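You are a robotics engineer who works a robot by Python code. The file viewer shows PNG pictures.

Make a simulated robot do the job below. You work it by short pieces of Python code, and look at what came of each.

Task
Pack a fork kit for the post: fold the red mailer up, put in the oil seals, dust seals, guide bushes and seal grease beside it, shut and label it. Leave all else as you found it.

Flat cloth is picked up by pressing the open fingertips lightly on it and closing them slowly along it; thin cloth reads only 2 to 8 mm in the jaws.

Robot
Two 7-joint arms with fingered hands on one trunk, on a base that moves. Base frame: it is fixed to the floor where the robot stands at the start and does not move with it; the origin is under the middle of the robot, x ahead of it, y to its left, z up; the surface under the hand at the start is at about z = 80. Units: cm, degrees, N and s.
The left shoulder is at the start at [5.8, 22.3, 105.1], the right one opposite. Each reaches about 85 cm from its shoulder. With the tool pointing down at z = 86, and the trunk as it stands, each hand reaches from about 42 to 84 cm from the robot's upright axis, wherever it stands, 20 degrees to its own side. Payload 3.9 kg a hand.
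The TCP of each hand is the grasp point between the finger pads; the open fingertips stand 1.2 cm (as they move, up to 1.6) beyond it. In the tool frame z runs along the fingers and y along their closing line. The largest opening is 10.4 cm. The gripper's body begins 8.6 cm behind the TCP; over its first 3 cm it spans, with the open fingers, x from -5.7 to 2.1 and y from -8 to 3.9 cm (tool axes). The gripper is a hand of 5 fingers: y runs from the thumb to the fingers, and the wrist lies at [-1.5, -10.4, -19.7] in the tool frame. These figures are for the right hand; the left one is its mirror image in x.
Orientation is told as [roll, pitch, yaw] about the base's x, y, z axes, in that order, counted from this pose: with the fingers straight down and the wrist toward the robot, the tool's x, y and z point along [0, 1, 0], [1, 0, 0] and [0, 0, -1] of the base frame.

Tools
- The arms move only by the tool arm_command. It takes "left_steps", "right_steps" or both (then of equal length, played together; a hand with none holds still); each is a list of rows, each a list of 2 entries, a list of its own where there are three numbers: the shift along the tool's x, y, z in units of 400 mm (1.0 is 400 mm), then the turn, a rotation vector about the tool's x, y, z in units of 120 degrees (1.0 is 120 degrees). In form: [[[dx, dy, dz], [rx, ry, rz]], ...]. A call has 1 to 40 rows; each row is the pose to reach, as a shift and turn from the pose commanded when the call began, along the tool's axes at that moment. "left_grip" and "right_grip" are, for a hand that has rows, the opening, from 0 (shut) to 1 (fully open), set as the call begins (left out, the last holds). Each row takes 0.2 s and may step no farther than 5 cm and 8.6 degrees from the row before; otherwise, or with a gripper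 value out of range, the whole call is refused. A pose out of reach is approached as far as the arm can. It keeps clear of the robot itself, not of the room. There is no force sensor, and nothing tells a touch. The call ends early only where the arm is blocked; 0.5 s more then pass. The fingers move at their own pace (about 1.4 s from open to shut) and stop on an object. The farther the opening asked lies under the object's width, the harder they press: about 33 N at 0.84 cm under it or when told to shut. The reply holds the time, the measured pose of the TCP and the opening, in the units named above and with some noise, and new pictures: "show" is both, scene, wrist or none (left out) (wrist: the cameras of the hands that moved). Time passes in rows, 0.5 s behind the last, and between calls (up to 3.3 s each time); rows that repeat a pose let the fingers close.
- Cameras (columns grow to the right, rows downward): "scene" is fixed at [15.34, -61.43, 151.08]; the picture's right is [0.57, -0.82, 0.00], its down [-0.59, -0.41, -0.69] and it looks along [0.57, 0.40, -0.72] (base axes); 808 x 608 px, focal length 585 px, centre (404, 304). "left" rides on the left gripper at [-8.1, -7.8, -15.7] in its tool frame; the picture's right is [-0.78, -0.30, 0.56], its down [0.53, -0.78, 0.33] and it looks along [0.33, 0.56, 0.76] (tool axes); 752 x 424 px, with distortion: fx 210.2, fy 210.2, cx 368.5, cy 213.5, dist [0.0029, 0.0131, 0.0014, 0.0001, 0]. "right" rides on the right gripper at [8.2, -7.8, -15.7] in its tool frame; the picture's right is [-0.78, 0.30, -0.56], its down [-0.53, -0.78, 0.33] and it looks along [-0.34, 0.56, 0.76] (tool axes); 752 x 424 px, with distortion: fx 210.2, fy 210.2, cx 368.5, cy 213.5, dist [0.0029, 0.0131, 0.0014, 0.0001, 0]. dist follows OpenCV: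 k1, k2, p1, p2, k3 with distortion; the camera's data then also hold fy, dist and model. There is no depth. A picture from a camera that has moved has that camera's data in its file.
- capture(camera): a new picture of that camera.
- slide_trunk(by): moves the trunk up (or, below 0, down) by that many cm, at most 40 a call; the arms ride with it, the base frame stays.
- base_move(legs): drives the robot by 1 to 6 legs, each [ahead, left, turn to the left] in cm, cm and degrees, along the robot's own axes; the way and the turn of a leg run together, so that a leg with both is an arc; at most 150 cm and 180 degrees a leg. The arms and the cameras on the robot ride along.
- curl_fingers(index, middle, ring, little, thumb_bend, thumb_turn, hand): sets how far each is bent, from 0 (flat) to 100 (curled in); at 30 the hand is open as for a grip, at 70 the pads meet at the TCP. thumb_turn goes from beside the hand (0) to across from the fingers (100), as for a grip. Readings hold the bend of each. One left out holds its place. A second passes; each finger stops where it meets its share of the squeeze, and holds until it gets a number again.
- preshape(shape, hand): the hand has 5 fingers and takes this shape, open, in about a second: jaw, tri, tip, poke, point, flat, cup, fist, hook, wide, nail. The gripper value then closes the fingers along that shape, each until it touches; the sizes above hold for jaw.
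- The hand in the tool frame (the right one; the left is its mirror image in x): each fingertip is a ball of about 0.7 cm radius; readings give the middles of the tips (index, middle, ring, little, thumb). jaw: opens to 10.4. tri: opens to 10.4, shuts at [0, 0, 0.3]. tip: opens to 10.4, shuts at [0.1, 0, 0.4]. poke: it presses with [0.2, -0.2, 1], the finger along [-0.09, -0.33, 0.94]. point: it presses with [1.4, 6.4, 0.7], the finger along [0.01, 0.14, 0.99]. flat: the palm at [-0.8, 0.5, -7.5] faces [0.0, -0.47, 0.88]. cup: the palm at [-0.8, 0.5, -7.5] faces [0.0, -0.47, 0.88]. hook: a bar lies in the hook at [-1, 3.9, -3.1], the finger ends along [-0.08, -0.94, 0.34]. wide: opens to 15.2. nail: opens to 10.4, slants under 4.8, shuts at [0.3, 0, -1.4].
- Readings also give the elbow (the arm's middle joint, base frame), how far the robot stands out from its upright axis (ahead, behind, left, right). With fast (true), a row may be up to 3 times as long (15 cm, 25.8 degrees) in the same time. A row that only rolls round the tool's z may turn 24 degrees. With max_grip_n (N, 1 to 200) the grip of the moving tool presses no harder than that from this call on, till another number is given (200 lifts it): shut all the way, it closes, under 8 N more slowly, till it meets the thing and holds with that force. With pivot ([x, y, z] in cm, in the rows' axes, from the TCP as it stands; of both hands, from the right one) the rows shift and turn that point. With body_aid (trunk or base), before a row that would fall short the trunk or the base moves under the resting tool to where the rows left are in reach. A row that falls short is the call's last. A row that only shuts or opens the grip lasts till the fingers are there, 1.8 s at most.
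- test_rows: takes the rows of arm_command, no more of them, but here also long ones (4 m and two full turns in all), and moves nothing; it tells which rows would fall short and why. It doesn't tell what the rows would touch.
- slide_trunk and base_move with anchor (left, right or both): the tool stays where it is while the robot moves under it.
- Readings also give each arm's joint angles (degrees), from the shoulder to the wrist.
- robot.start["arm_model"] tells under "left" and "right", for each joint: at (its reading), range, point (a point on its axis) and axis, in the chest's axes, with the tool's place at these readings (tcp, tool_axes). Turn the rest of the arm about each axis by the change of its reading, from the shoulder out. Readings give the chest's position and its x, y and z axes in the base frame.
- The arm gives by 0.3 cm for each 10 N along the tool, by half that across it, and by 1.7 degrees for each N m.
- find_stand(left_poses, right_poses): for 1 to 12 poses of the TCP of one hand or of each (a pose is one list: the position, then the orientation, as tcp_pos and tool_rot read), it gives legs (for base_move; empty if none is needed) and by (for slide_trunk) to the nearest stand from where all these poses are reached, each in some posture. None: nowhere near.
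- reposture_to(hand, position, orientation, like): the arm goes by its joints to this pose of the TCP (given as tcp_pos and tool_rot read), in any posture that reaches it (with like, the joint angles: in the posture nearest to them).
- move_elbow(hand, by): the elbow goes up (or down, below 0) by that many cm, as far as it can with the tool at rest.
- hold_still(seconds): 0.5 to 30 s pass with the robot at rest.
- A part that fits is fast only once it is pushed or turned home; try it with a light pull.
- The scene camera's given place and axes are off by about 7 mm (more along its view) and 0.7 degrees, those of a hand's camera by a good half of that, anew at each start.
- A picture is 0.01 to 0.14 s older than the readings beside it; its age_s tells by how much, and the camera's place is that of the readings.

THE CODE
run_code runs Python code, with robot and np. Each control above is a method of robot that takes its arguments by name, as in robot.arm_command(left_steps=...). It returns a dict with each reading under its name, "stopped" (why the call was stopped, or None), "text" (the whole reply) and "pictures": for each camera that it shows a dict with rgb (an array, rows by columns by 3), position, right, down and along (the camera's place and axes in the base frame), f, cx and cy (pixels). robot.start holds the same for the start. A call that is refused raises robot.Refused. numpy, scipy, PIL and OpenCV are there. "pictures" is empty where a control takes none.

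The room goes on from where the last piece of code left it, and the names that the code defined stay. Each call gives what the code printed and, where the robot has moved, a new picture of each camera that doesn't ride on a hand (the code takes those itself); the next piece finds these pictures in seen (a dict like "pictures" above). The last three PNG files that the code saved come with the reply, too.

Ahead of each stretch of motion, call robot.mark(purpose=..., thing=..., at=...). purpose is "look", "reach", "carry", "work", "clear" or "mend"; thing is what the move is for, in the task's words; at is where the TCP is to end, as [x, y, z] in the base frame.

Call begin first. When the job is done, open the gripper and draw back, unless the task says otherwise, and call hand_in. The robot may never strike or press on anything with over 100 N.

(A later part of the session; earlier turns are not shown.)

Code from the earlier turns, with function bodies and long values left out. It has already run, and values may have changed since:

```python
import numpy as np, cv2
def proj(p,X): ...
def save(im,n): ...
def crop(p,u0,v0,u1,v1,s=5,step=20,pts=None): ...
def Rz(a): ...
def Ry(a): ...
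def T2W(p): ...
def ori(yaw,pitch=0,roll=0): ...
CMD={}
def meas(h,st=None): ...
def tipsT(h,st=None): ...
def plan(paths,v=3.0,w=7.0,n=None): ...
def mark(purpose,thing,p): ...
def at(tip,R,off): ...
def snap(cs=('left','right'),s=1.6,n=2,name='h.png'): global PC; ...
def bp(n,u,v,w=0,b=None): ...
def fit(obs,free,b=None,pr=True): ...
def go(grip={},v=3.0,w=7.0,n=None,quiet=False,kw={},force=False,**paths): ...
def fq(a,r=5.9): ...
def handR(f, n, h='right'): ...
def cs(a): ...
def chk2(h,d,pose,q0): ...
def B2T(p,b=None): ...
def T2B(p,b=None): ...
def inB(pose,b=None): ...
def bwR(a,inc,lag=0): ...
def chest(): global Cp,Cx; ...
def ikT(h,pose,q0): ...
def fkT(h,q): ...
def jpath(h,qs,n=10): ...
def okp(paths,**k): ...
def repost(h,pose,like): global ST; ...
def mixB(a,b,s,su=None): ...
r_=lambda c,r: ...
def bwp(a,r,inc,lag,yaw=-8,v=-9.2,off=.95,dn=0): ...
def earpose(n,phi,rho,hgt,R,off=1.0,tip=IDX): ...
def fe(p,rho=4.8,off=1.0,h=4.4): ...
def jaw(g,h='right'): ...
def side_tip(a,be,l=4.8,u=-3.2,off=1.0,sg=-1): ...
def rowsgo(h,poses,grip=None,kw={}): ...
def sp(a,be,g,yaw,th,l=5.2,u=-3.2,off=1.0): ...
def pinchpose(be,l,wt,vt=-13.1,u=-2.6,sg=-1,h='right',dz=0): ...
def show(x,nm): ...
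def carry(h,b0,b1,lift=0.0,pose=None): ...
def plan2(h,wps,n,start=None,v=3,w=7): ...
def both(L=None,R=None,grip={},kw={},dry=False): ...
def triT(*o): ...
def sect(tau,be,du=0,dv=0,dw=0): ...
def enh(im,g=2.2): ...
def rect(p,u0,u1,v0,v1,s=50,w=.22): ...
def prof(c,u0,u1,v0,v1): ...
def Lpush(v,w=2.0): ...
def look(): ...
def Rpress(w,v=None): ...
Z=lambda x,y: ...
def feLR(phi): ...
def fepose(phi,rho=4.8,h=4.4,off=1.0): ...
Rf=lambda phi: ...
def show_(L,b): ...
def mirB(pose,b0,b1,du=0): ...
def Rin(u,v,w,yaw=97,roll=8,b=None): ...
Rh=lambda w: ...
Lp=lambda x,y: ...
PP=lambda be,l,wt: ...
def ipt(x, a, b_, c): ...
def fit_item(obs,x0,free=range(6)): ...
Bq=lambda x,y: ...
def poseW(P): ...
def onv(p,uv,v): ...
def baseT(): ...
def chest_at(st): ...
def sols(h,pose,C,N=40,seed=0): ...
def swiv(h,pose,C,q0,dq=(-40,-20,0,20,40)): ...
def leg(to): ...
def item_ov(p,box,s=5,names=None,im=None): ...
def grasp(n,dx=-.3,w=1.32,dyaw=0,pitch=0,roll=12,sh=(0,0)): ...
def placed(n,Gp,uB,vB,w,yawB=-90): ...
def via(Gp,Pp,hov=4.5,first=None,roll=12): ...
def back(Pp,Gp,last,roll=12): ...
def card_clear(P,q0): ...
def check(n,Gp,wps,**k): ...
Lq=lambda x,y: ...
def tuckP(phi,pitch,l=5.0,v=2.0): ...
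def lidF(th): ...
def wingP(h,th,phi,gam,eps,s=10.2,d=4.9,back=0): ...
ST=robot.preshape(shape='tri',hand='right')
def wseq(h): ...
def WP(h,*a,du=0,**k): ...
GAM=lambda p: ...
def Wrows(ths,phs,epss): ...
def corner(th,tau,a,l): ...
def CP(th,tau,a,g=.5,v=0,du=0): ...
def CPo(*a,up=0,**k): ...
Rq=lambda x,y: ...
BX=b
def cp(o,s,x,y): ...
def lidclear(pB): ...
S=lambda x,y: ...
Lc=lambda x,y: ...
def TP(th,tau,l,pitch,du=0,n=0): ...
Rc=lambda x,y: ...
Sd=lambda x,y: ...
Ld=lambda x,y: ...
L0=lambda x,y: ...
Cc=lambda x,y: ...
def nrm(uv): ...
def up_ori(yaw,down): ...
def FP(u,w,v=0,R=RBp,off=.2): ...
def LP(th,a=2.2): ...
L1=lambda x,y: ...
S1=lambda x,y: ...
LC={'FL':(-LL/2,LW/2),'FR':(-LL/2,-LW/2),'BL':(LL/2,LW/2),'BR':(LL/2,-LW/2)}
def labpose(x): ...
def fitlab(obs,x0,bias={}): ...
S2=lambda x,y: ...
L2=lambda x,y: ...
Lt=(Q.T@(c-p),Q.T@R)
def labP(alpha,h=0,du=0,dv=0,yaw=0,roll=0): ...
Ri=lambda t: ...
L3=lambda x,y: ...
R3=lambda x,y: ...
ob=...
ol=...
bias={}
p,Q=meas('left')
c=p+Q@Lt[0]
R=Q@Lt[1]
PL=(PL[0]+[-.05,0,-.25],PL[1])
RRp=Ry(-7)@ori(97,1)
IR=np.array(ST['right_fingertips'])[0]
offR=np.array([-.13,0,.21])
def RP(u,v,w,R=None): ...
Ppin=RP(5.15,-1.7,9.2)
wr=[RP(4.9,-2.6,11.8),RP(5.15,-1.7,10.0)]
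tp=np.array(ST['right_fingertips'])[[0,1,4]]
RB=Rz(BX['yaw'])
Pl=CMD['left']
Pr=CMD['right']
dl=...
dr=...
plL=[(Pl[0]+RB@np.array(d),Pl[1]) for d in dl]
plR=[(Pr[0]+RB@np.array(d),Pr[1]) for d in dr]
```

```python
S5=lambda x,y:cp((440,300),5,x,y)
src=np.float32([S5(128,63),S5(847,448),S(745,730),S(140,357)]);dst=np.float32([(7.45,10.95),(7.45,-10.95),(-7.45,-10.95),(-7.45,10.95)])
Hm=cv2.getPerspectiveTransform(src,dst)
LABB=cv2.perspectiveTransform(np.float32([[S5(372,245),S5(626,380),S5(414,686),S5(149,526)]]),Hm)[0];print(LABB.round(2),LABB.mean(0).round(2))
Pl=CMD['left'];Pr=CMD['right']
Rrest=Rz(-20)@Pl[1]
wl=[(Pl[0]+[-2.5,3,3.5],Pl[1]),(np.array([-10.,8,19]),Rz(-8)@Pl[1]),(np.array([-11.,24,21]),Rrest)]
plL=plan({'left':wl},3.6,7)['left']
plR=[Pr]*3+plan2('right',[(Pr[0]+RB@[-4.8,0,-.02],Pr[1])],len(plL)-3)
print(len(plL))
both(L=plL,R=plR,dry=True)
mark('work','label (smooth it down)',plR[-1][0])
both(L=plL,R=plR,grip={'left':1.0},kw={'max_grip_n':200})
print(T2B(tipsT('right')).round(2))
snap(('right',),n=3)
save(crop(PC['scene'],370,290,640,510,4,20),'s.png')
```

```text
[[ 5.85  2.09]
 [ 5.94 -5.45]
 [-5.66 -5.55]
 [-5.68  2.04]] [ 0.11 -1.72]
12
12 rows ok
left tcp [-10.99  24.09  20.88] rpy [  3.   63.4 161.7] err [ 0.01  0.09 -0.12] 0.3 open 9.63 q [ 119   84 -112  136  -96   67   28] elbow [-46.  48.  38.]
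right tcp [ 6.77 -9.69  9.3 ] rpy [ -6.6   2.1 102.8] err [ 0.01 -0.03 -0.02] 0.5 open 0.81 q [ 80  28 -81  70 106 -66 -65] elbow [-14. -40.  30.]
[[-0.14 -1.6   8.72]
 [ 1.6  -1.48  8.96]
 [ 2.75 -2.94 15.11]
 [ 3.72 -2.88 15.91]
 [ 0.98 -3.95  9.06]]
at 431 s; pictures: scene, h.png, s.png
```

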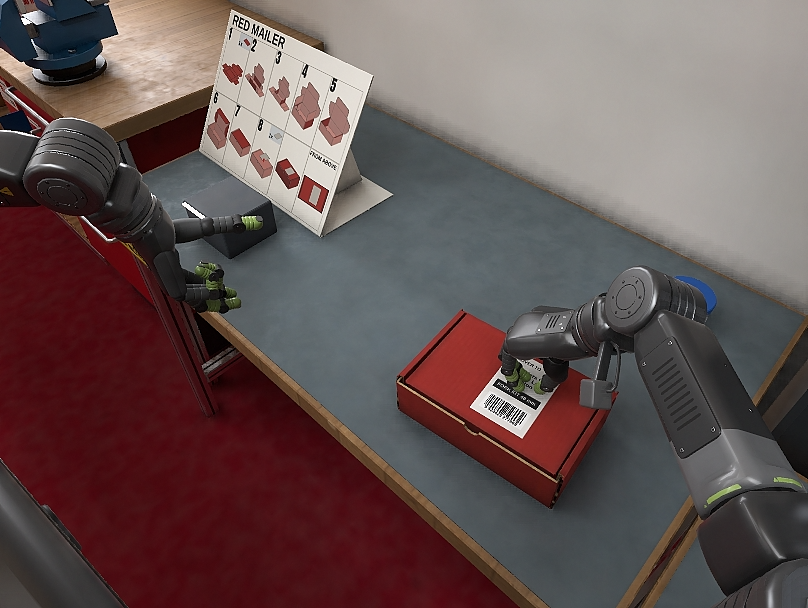

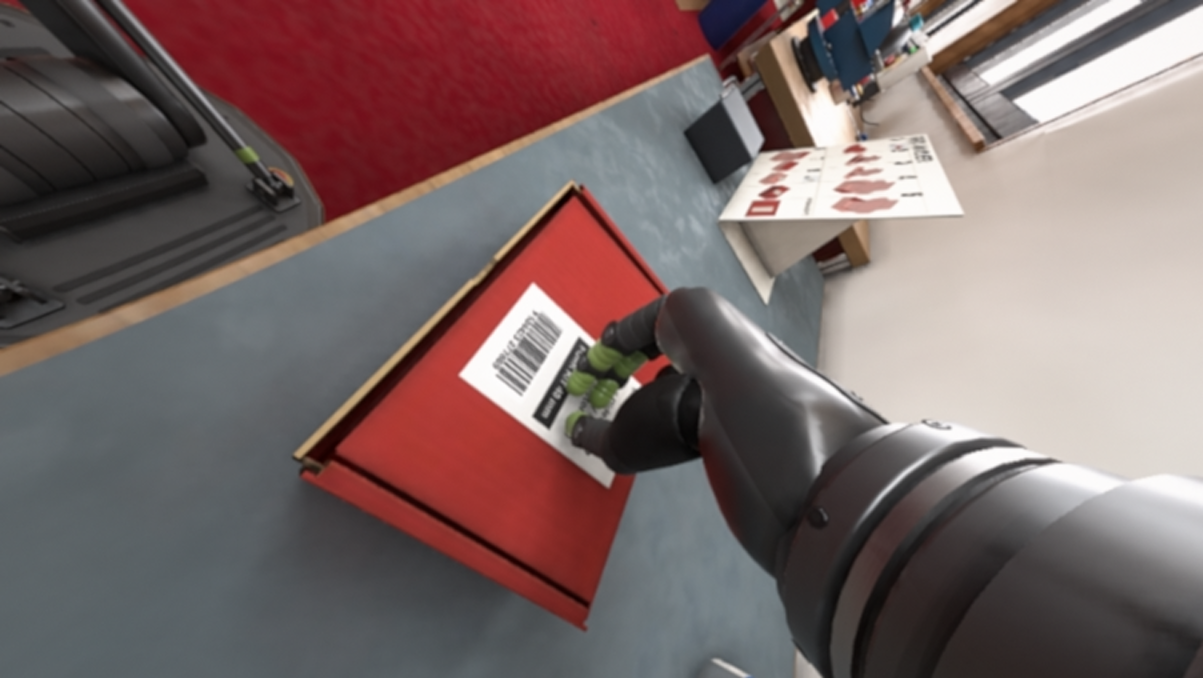

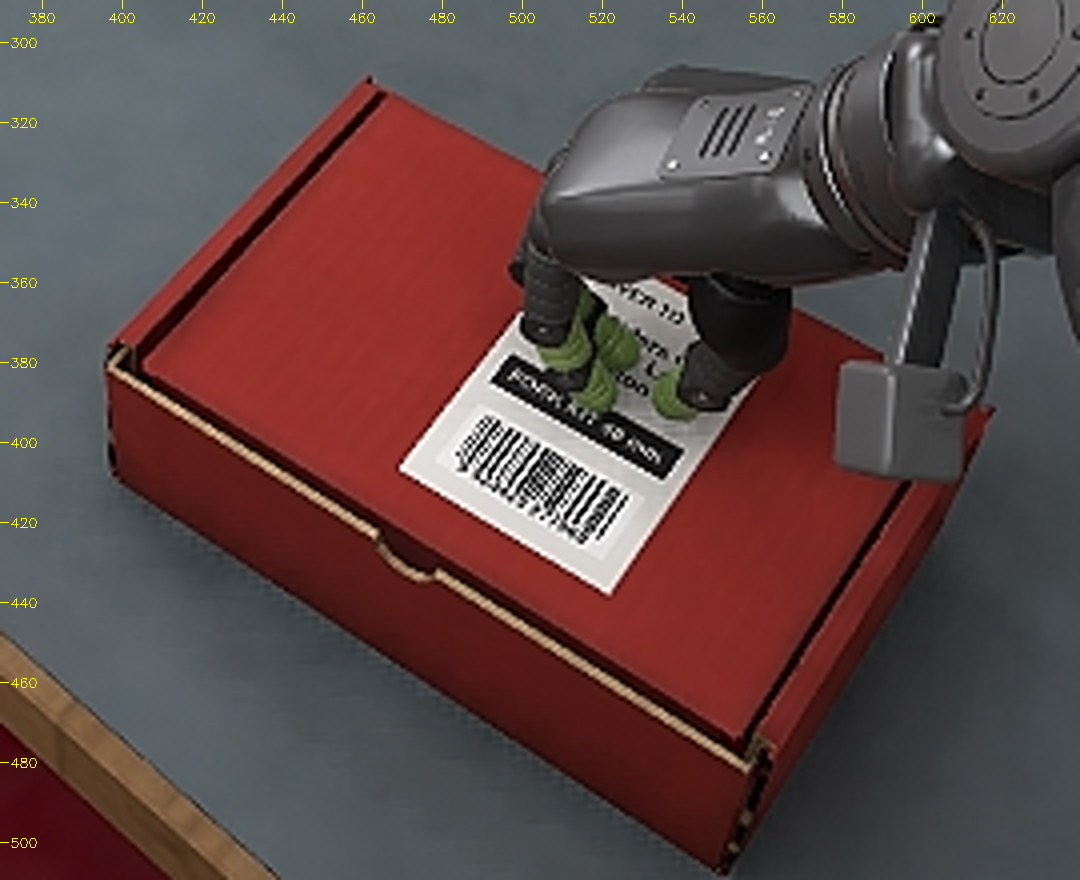

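```python
Pr=CMD['right'];Pmid=Pr
def SP(u,v,dw=0): return (Pmid[0]+RB@[u+.14,v+1.6,-0.16+(u+.14)*.055+dw],Pmid[1])
plR=plan2('right',[SP(-2,-1.7),SP(-4.7,-1.7)],6)
mark('work','label (smooth it down)',plR[-1][0])
both(R=plR)
print(T2B(tipsT('right')).round(2))
snap((),n=3)
save(crop(PC['scene'],370,290,640,510,4,20),'s.png')
```

```text
right tcp [  2.34 -10.21   9.04] rpy [ -6.8   2.2 102.7] err [0.1  0.04 0.13] 0.5 open 0.75 q [ 79  34 -83  85 103 -62 -57] elbow [-16. -44.  30.]
[[-4.63 -1.56  8.4 ]
 [-2.86 -1.52  8.7 ]
 [-1.74 -2.98 14.86]
 [-0.76 -2.91 15.66]
 [-3.48 -4.    8.81]]
at 438 s; pictures: scene, s.png
```

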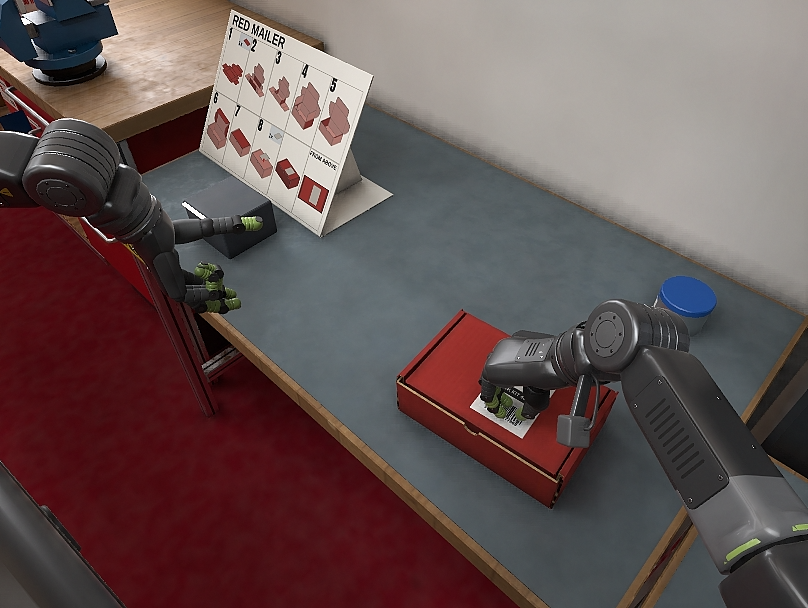

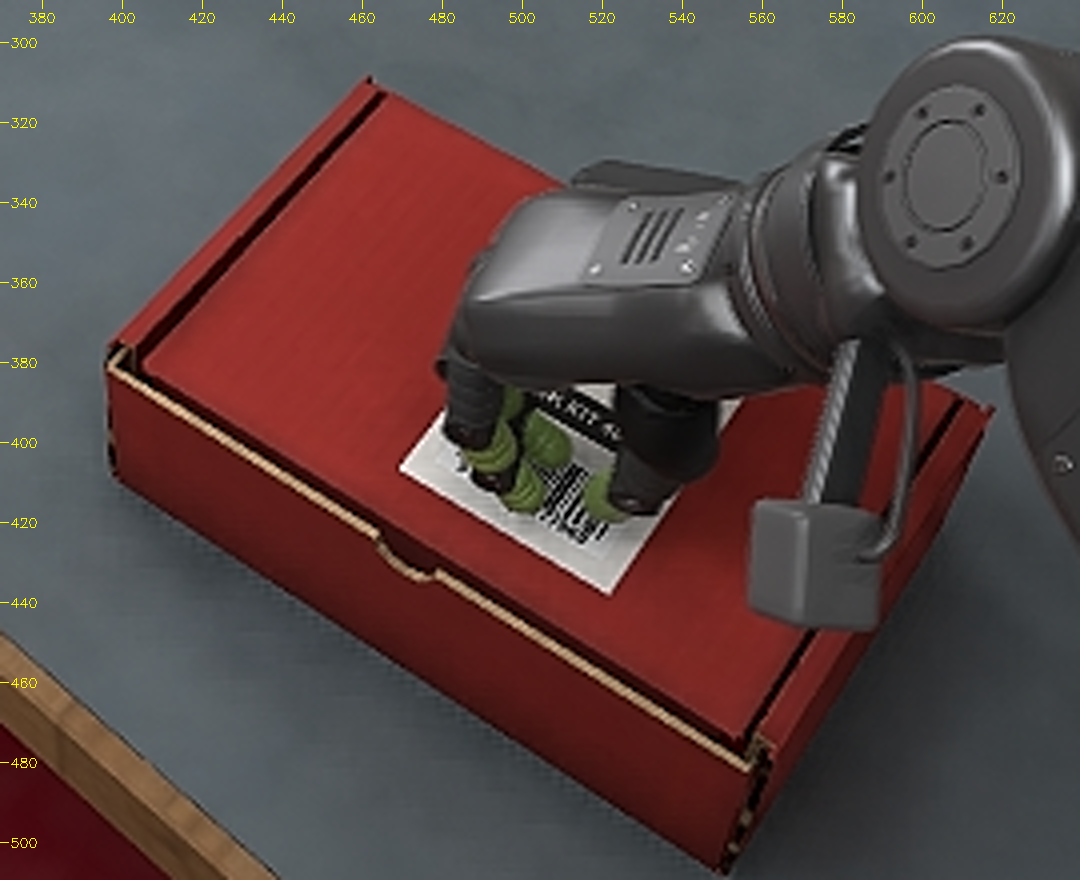

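```python
pts=[(-4.6,.3),(-3.9,1.0),(0,1.0),(4.2,1.0),(4.9,.3),(4.9,-3.8),(4.2,-4.5),(0,-4.5),(-4.7,-4.5)]
wr=[SP(u,v,.05) for u,v in pts]
plR=plan({'right':wr},1.5,7)['right'];print(len(plR))
mark('work','label (smooth its edges down)',plR[-1][0])
both(R=plR)
print(T2B(tipsT('right')).round(2))
snap((),n=3)
save(crop(PC['scene'],370,290,640,510,4,20),'s.png')
```

```text
19
right tcp [  2.46 -12.86   8.9 ] rpy [ -6.8   2.1 102.8] err [-0.08  0.17 -0.06] 0.3 open 0.84 q [ 79  38 -82  85 105 -63 -60] elbow [-16. -45.  30.]
[[-4.75 -4.41  8.28]
 [-3.02 -4.17  8.56]
 [-1.9  -5.64 14.72]
 [-0.92 -5.57 15.52]
 [-3.64 -6.65  8.66]]
at 448 s; pictures: scene, s.png
```

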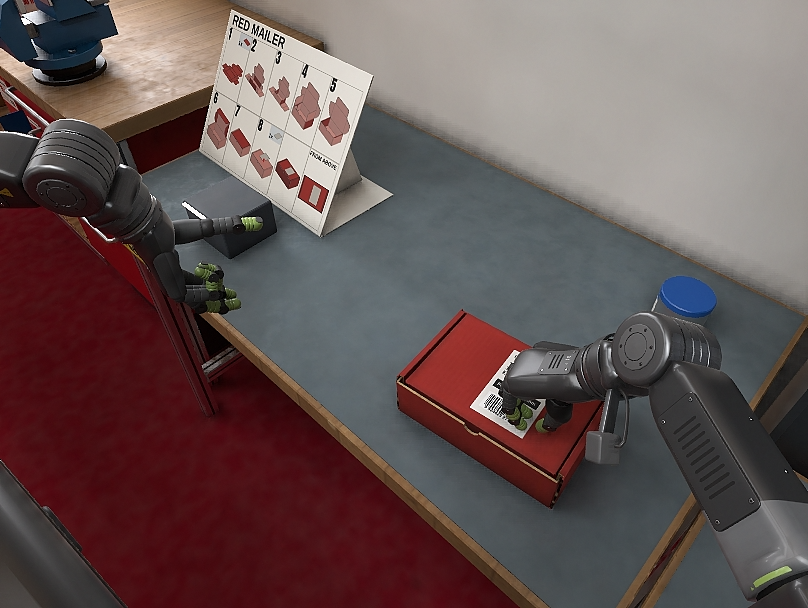

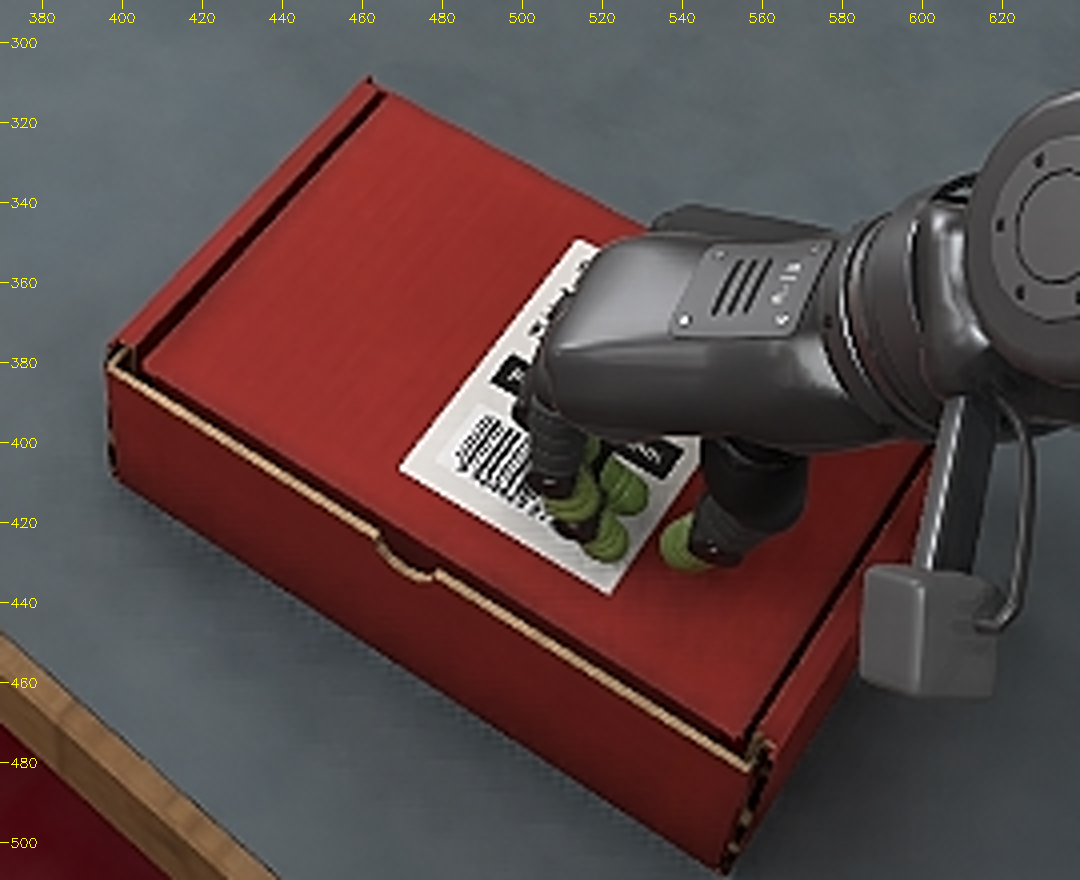

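```python
Pr=CMD['right']
P1=(Pr[0]+[0,-.3,3.5],Pr[1])
P2=(np.array([-2.,-19,18.5]),Rz(-12)@Pr[1]);P3=(np.array([-8.,-25,24.]),Rz(-28)@Pr[1])
pl1=plan2('right',[P1],3);pl2=plan2('right',[P2,P3],9,start=P1)
both(R=pl1+pl2,dry=True)
mark('clear','red mailer',P3[0])
both(R=pl1)
both(R=pl2,grip={'right':1.0})
snap(n=3)
save(crop(PC['scene'],370,290,640,520,4,20),'s.png')
```

```text
12 rows ok
right tcp [  2.72 -13.27  12.3 ] rpy [ -6.8   2.3 102.7] err [ 0.18  0.05 -0.16] 0.5 open 0.83 q [ 82  38 -81  86 107 -66 -58] elbow [-16. -45.  32.]
right tcp [ -7.98 -24.68  23.94] rpy [-6.7  1.9 74.7] err [ 0.02  0.32 -0.06] 0.3 open 9.67 q [ 94  70 -76 122 103 -67 -20] elbow [-29. -58.  37.]
at 459 s; pictures: scene, h.png, s.png
```

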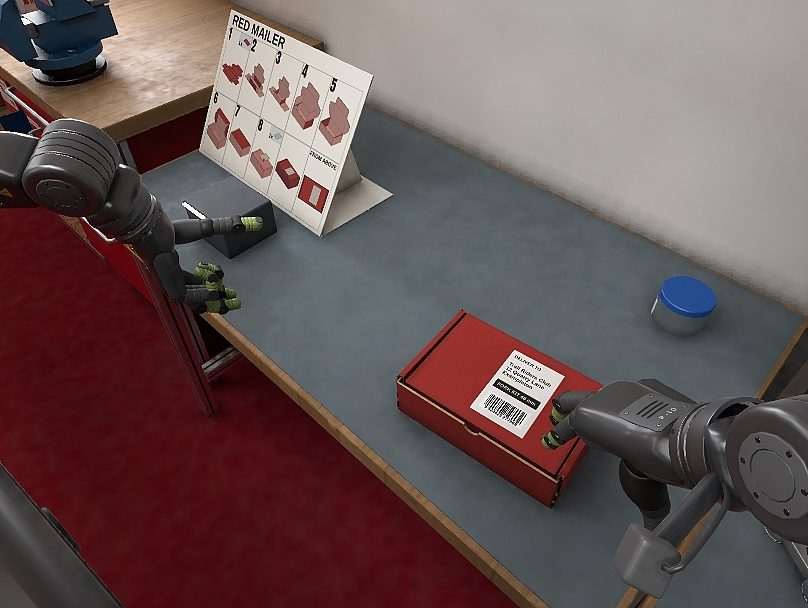

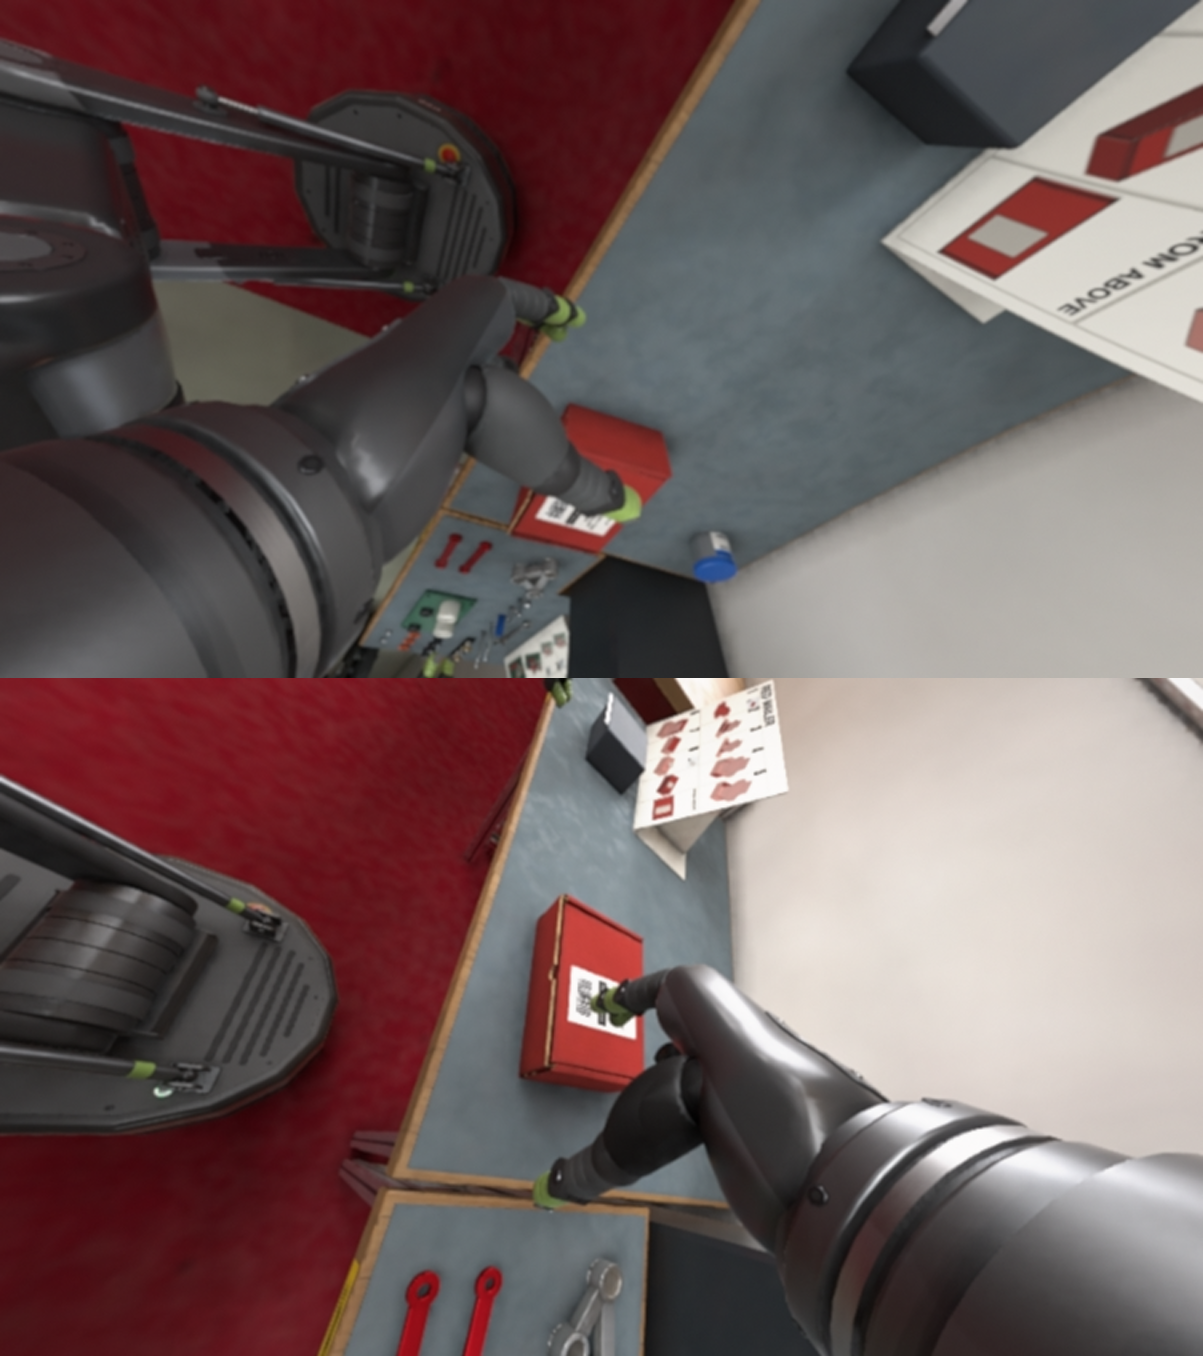

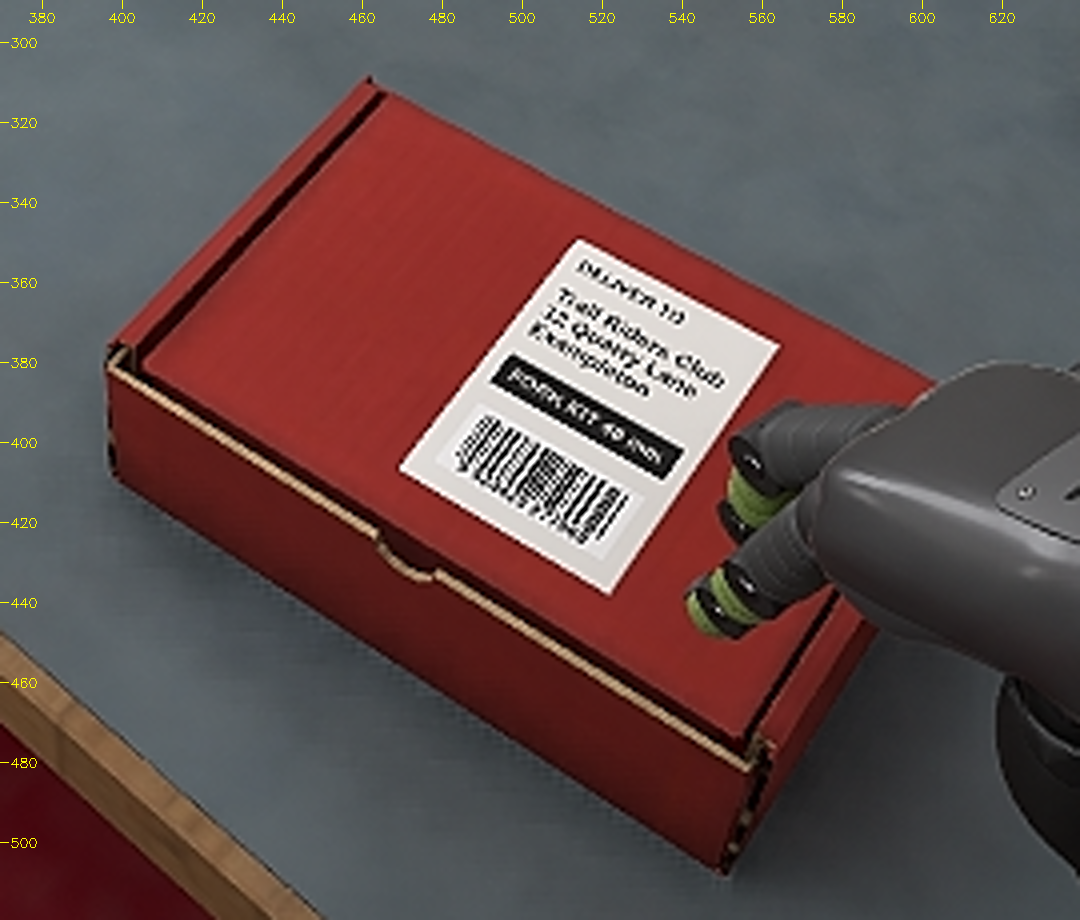

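```python
snap((),n=3)
obs=[('scene','oL',7.8,19.8,S(369,75)),('scene','lid',30.35,10.95,S(143,366)),('scene','lid',30.35,-10.95,S(741,738)),('scene','oL',-7.85,19.85,S(107,347)),('scene','oR',-7.85,-19.85,S(773,748)),('scene','fw',-15.42,11.78,S(110,364)),('scene','fw',-15.42,-11.78,S(750,770)),('scene','base',-7.8,11.9,S(113,475)),('scene','base',-7.8,-11.9,S(725,876))]
b=fit(obs,['u','v','yaw','lid','fw']);print('theta',90-(b['bw']-90+b['lid']))
s0=robot.start['pictures']['scene']['rgb']
save(np.hstack([s0,PC['scene']['rgb']]),'cmp.png')
save(crop(PC['right'],315,125,420,270,6,20),'r.png')
```

```text
{'u': 5.6, 'v': -7.0, 'yaw': 6.4, 'lid': 91.0, 'fw': 83.9} res [ 0.7 -0.1  0.2  0.5 -0.3 -0.7  1.3  0.1 -0.9  1.1 -1.3  0.4  0.7 -0.5  0.7  1.6 -1.4 -1.3]
theta -2.495840204352433
at 465 s; pictures: cmp.png, r.png
```

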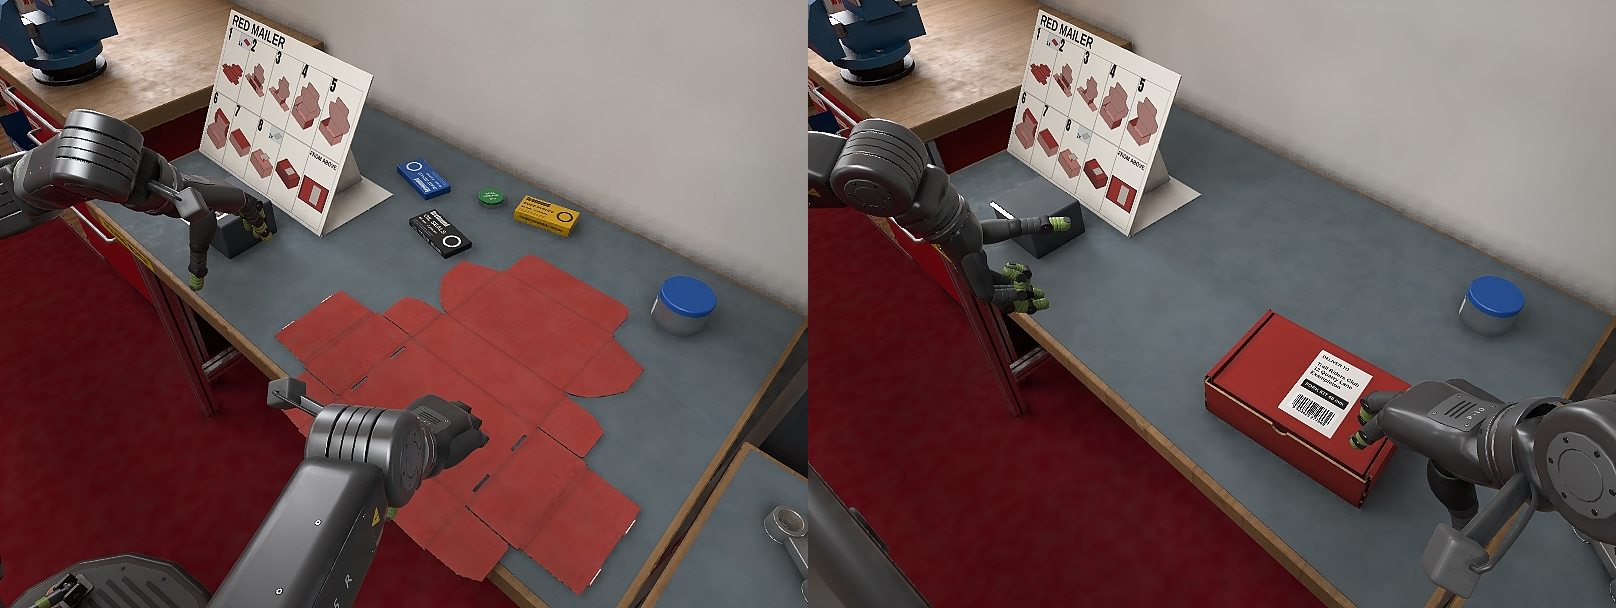

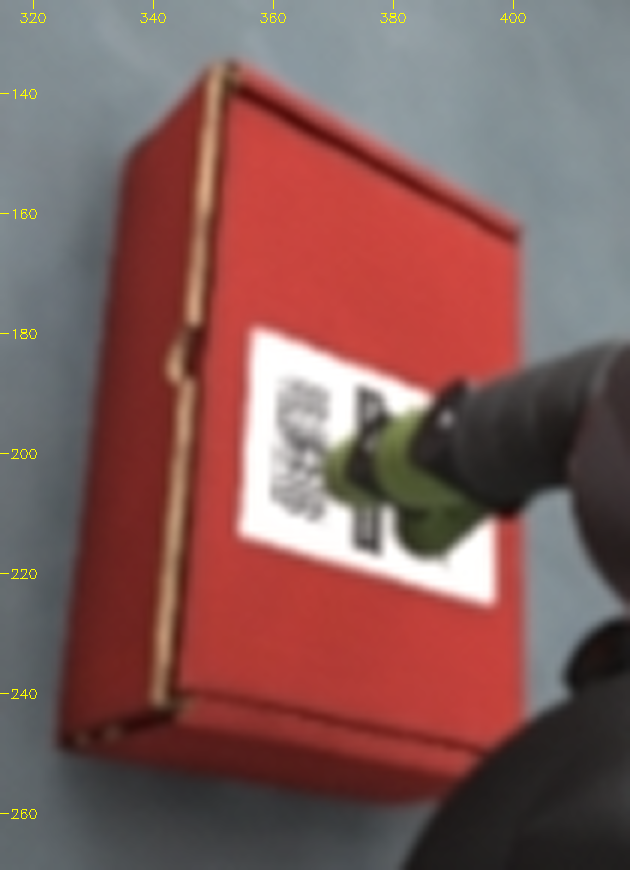

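Request:
hand_in()

```text
Handed in.
```

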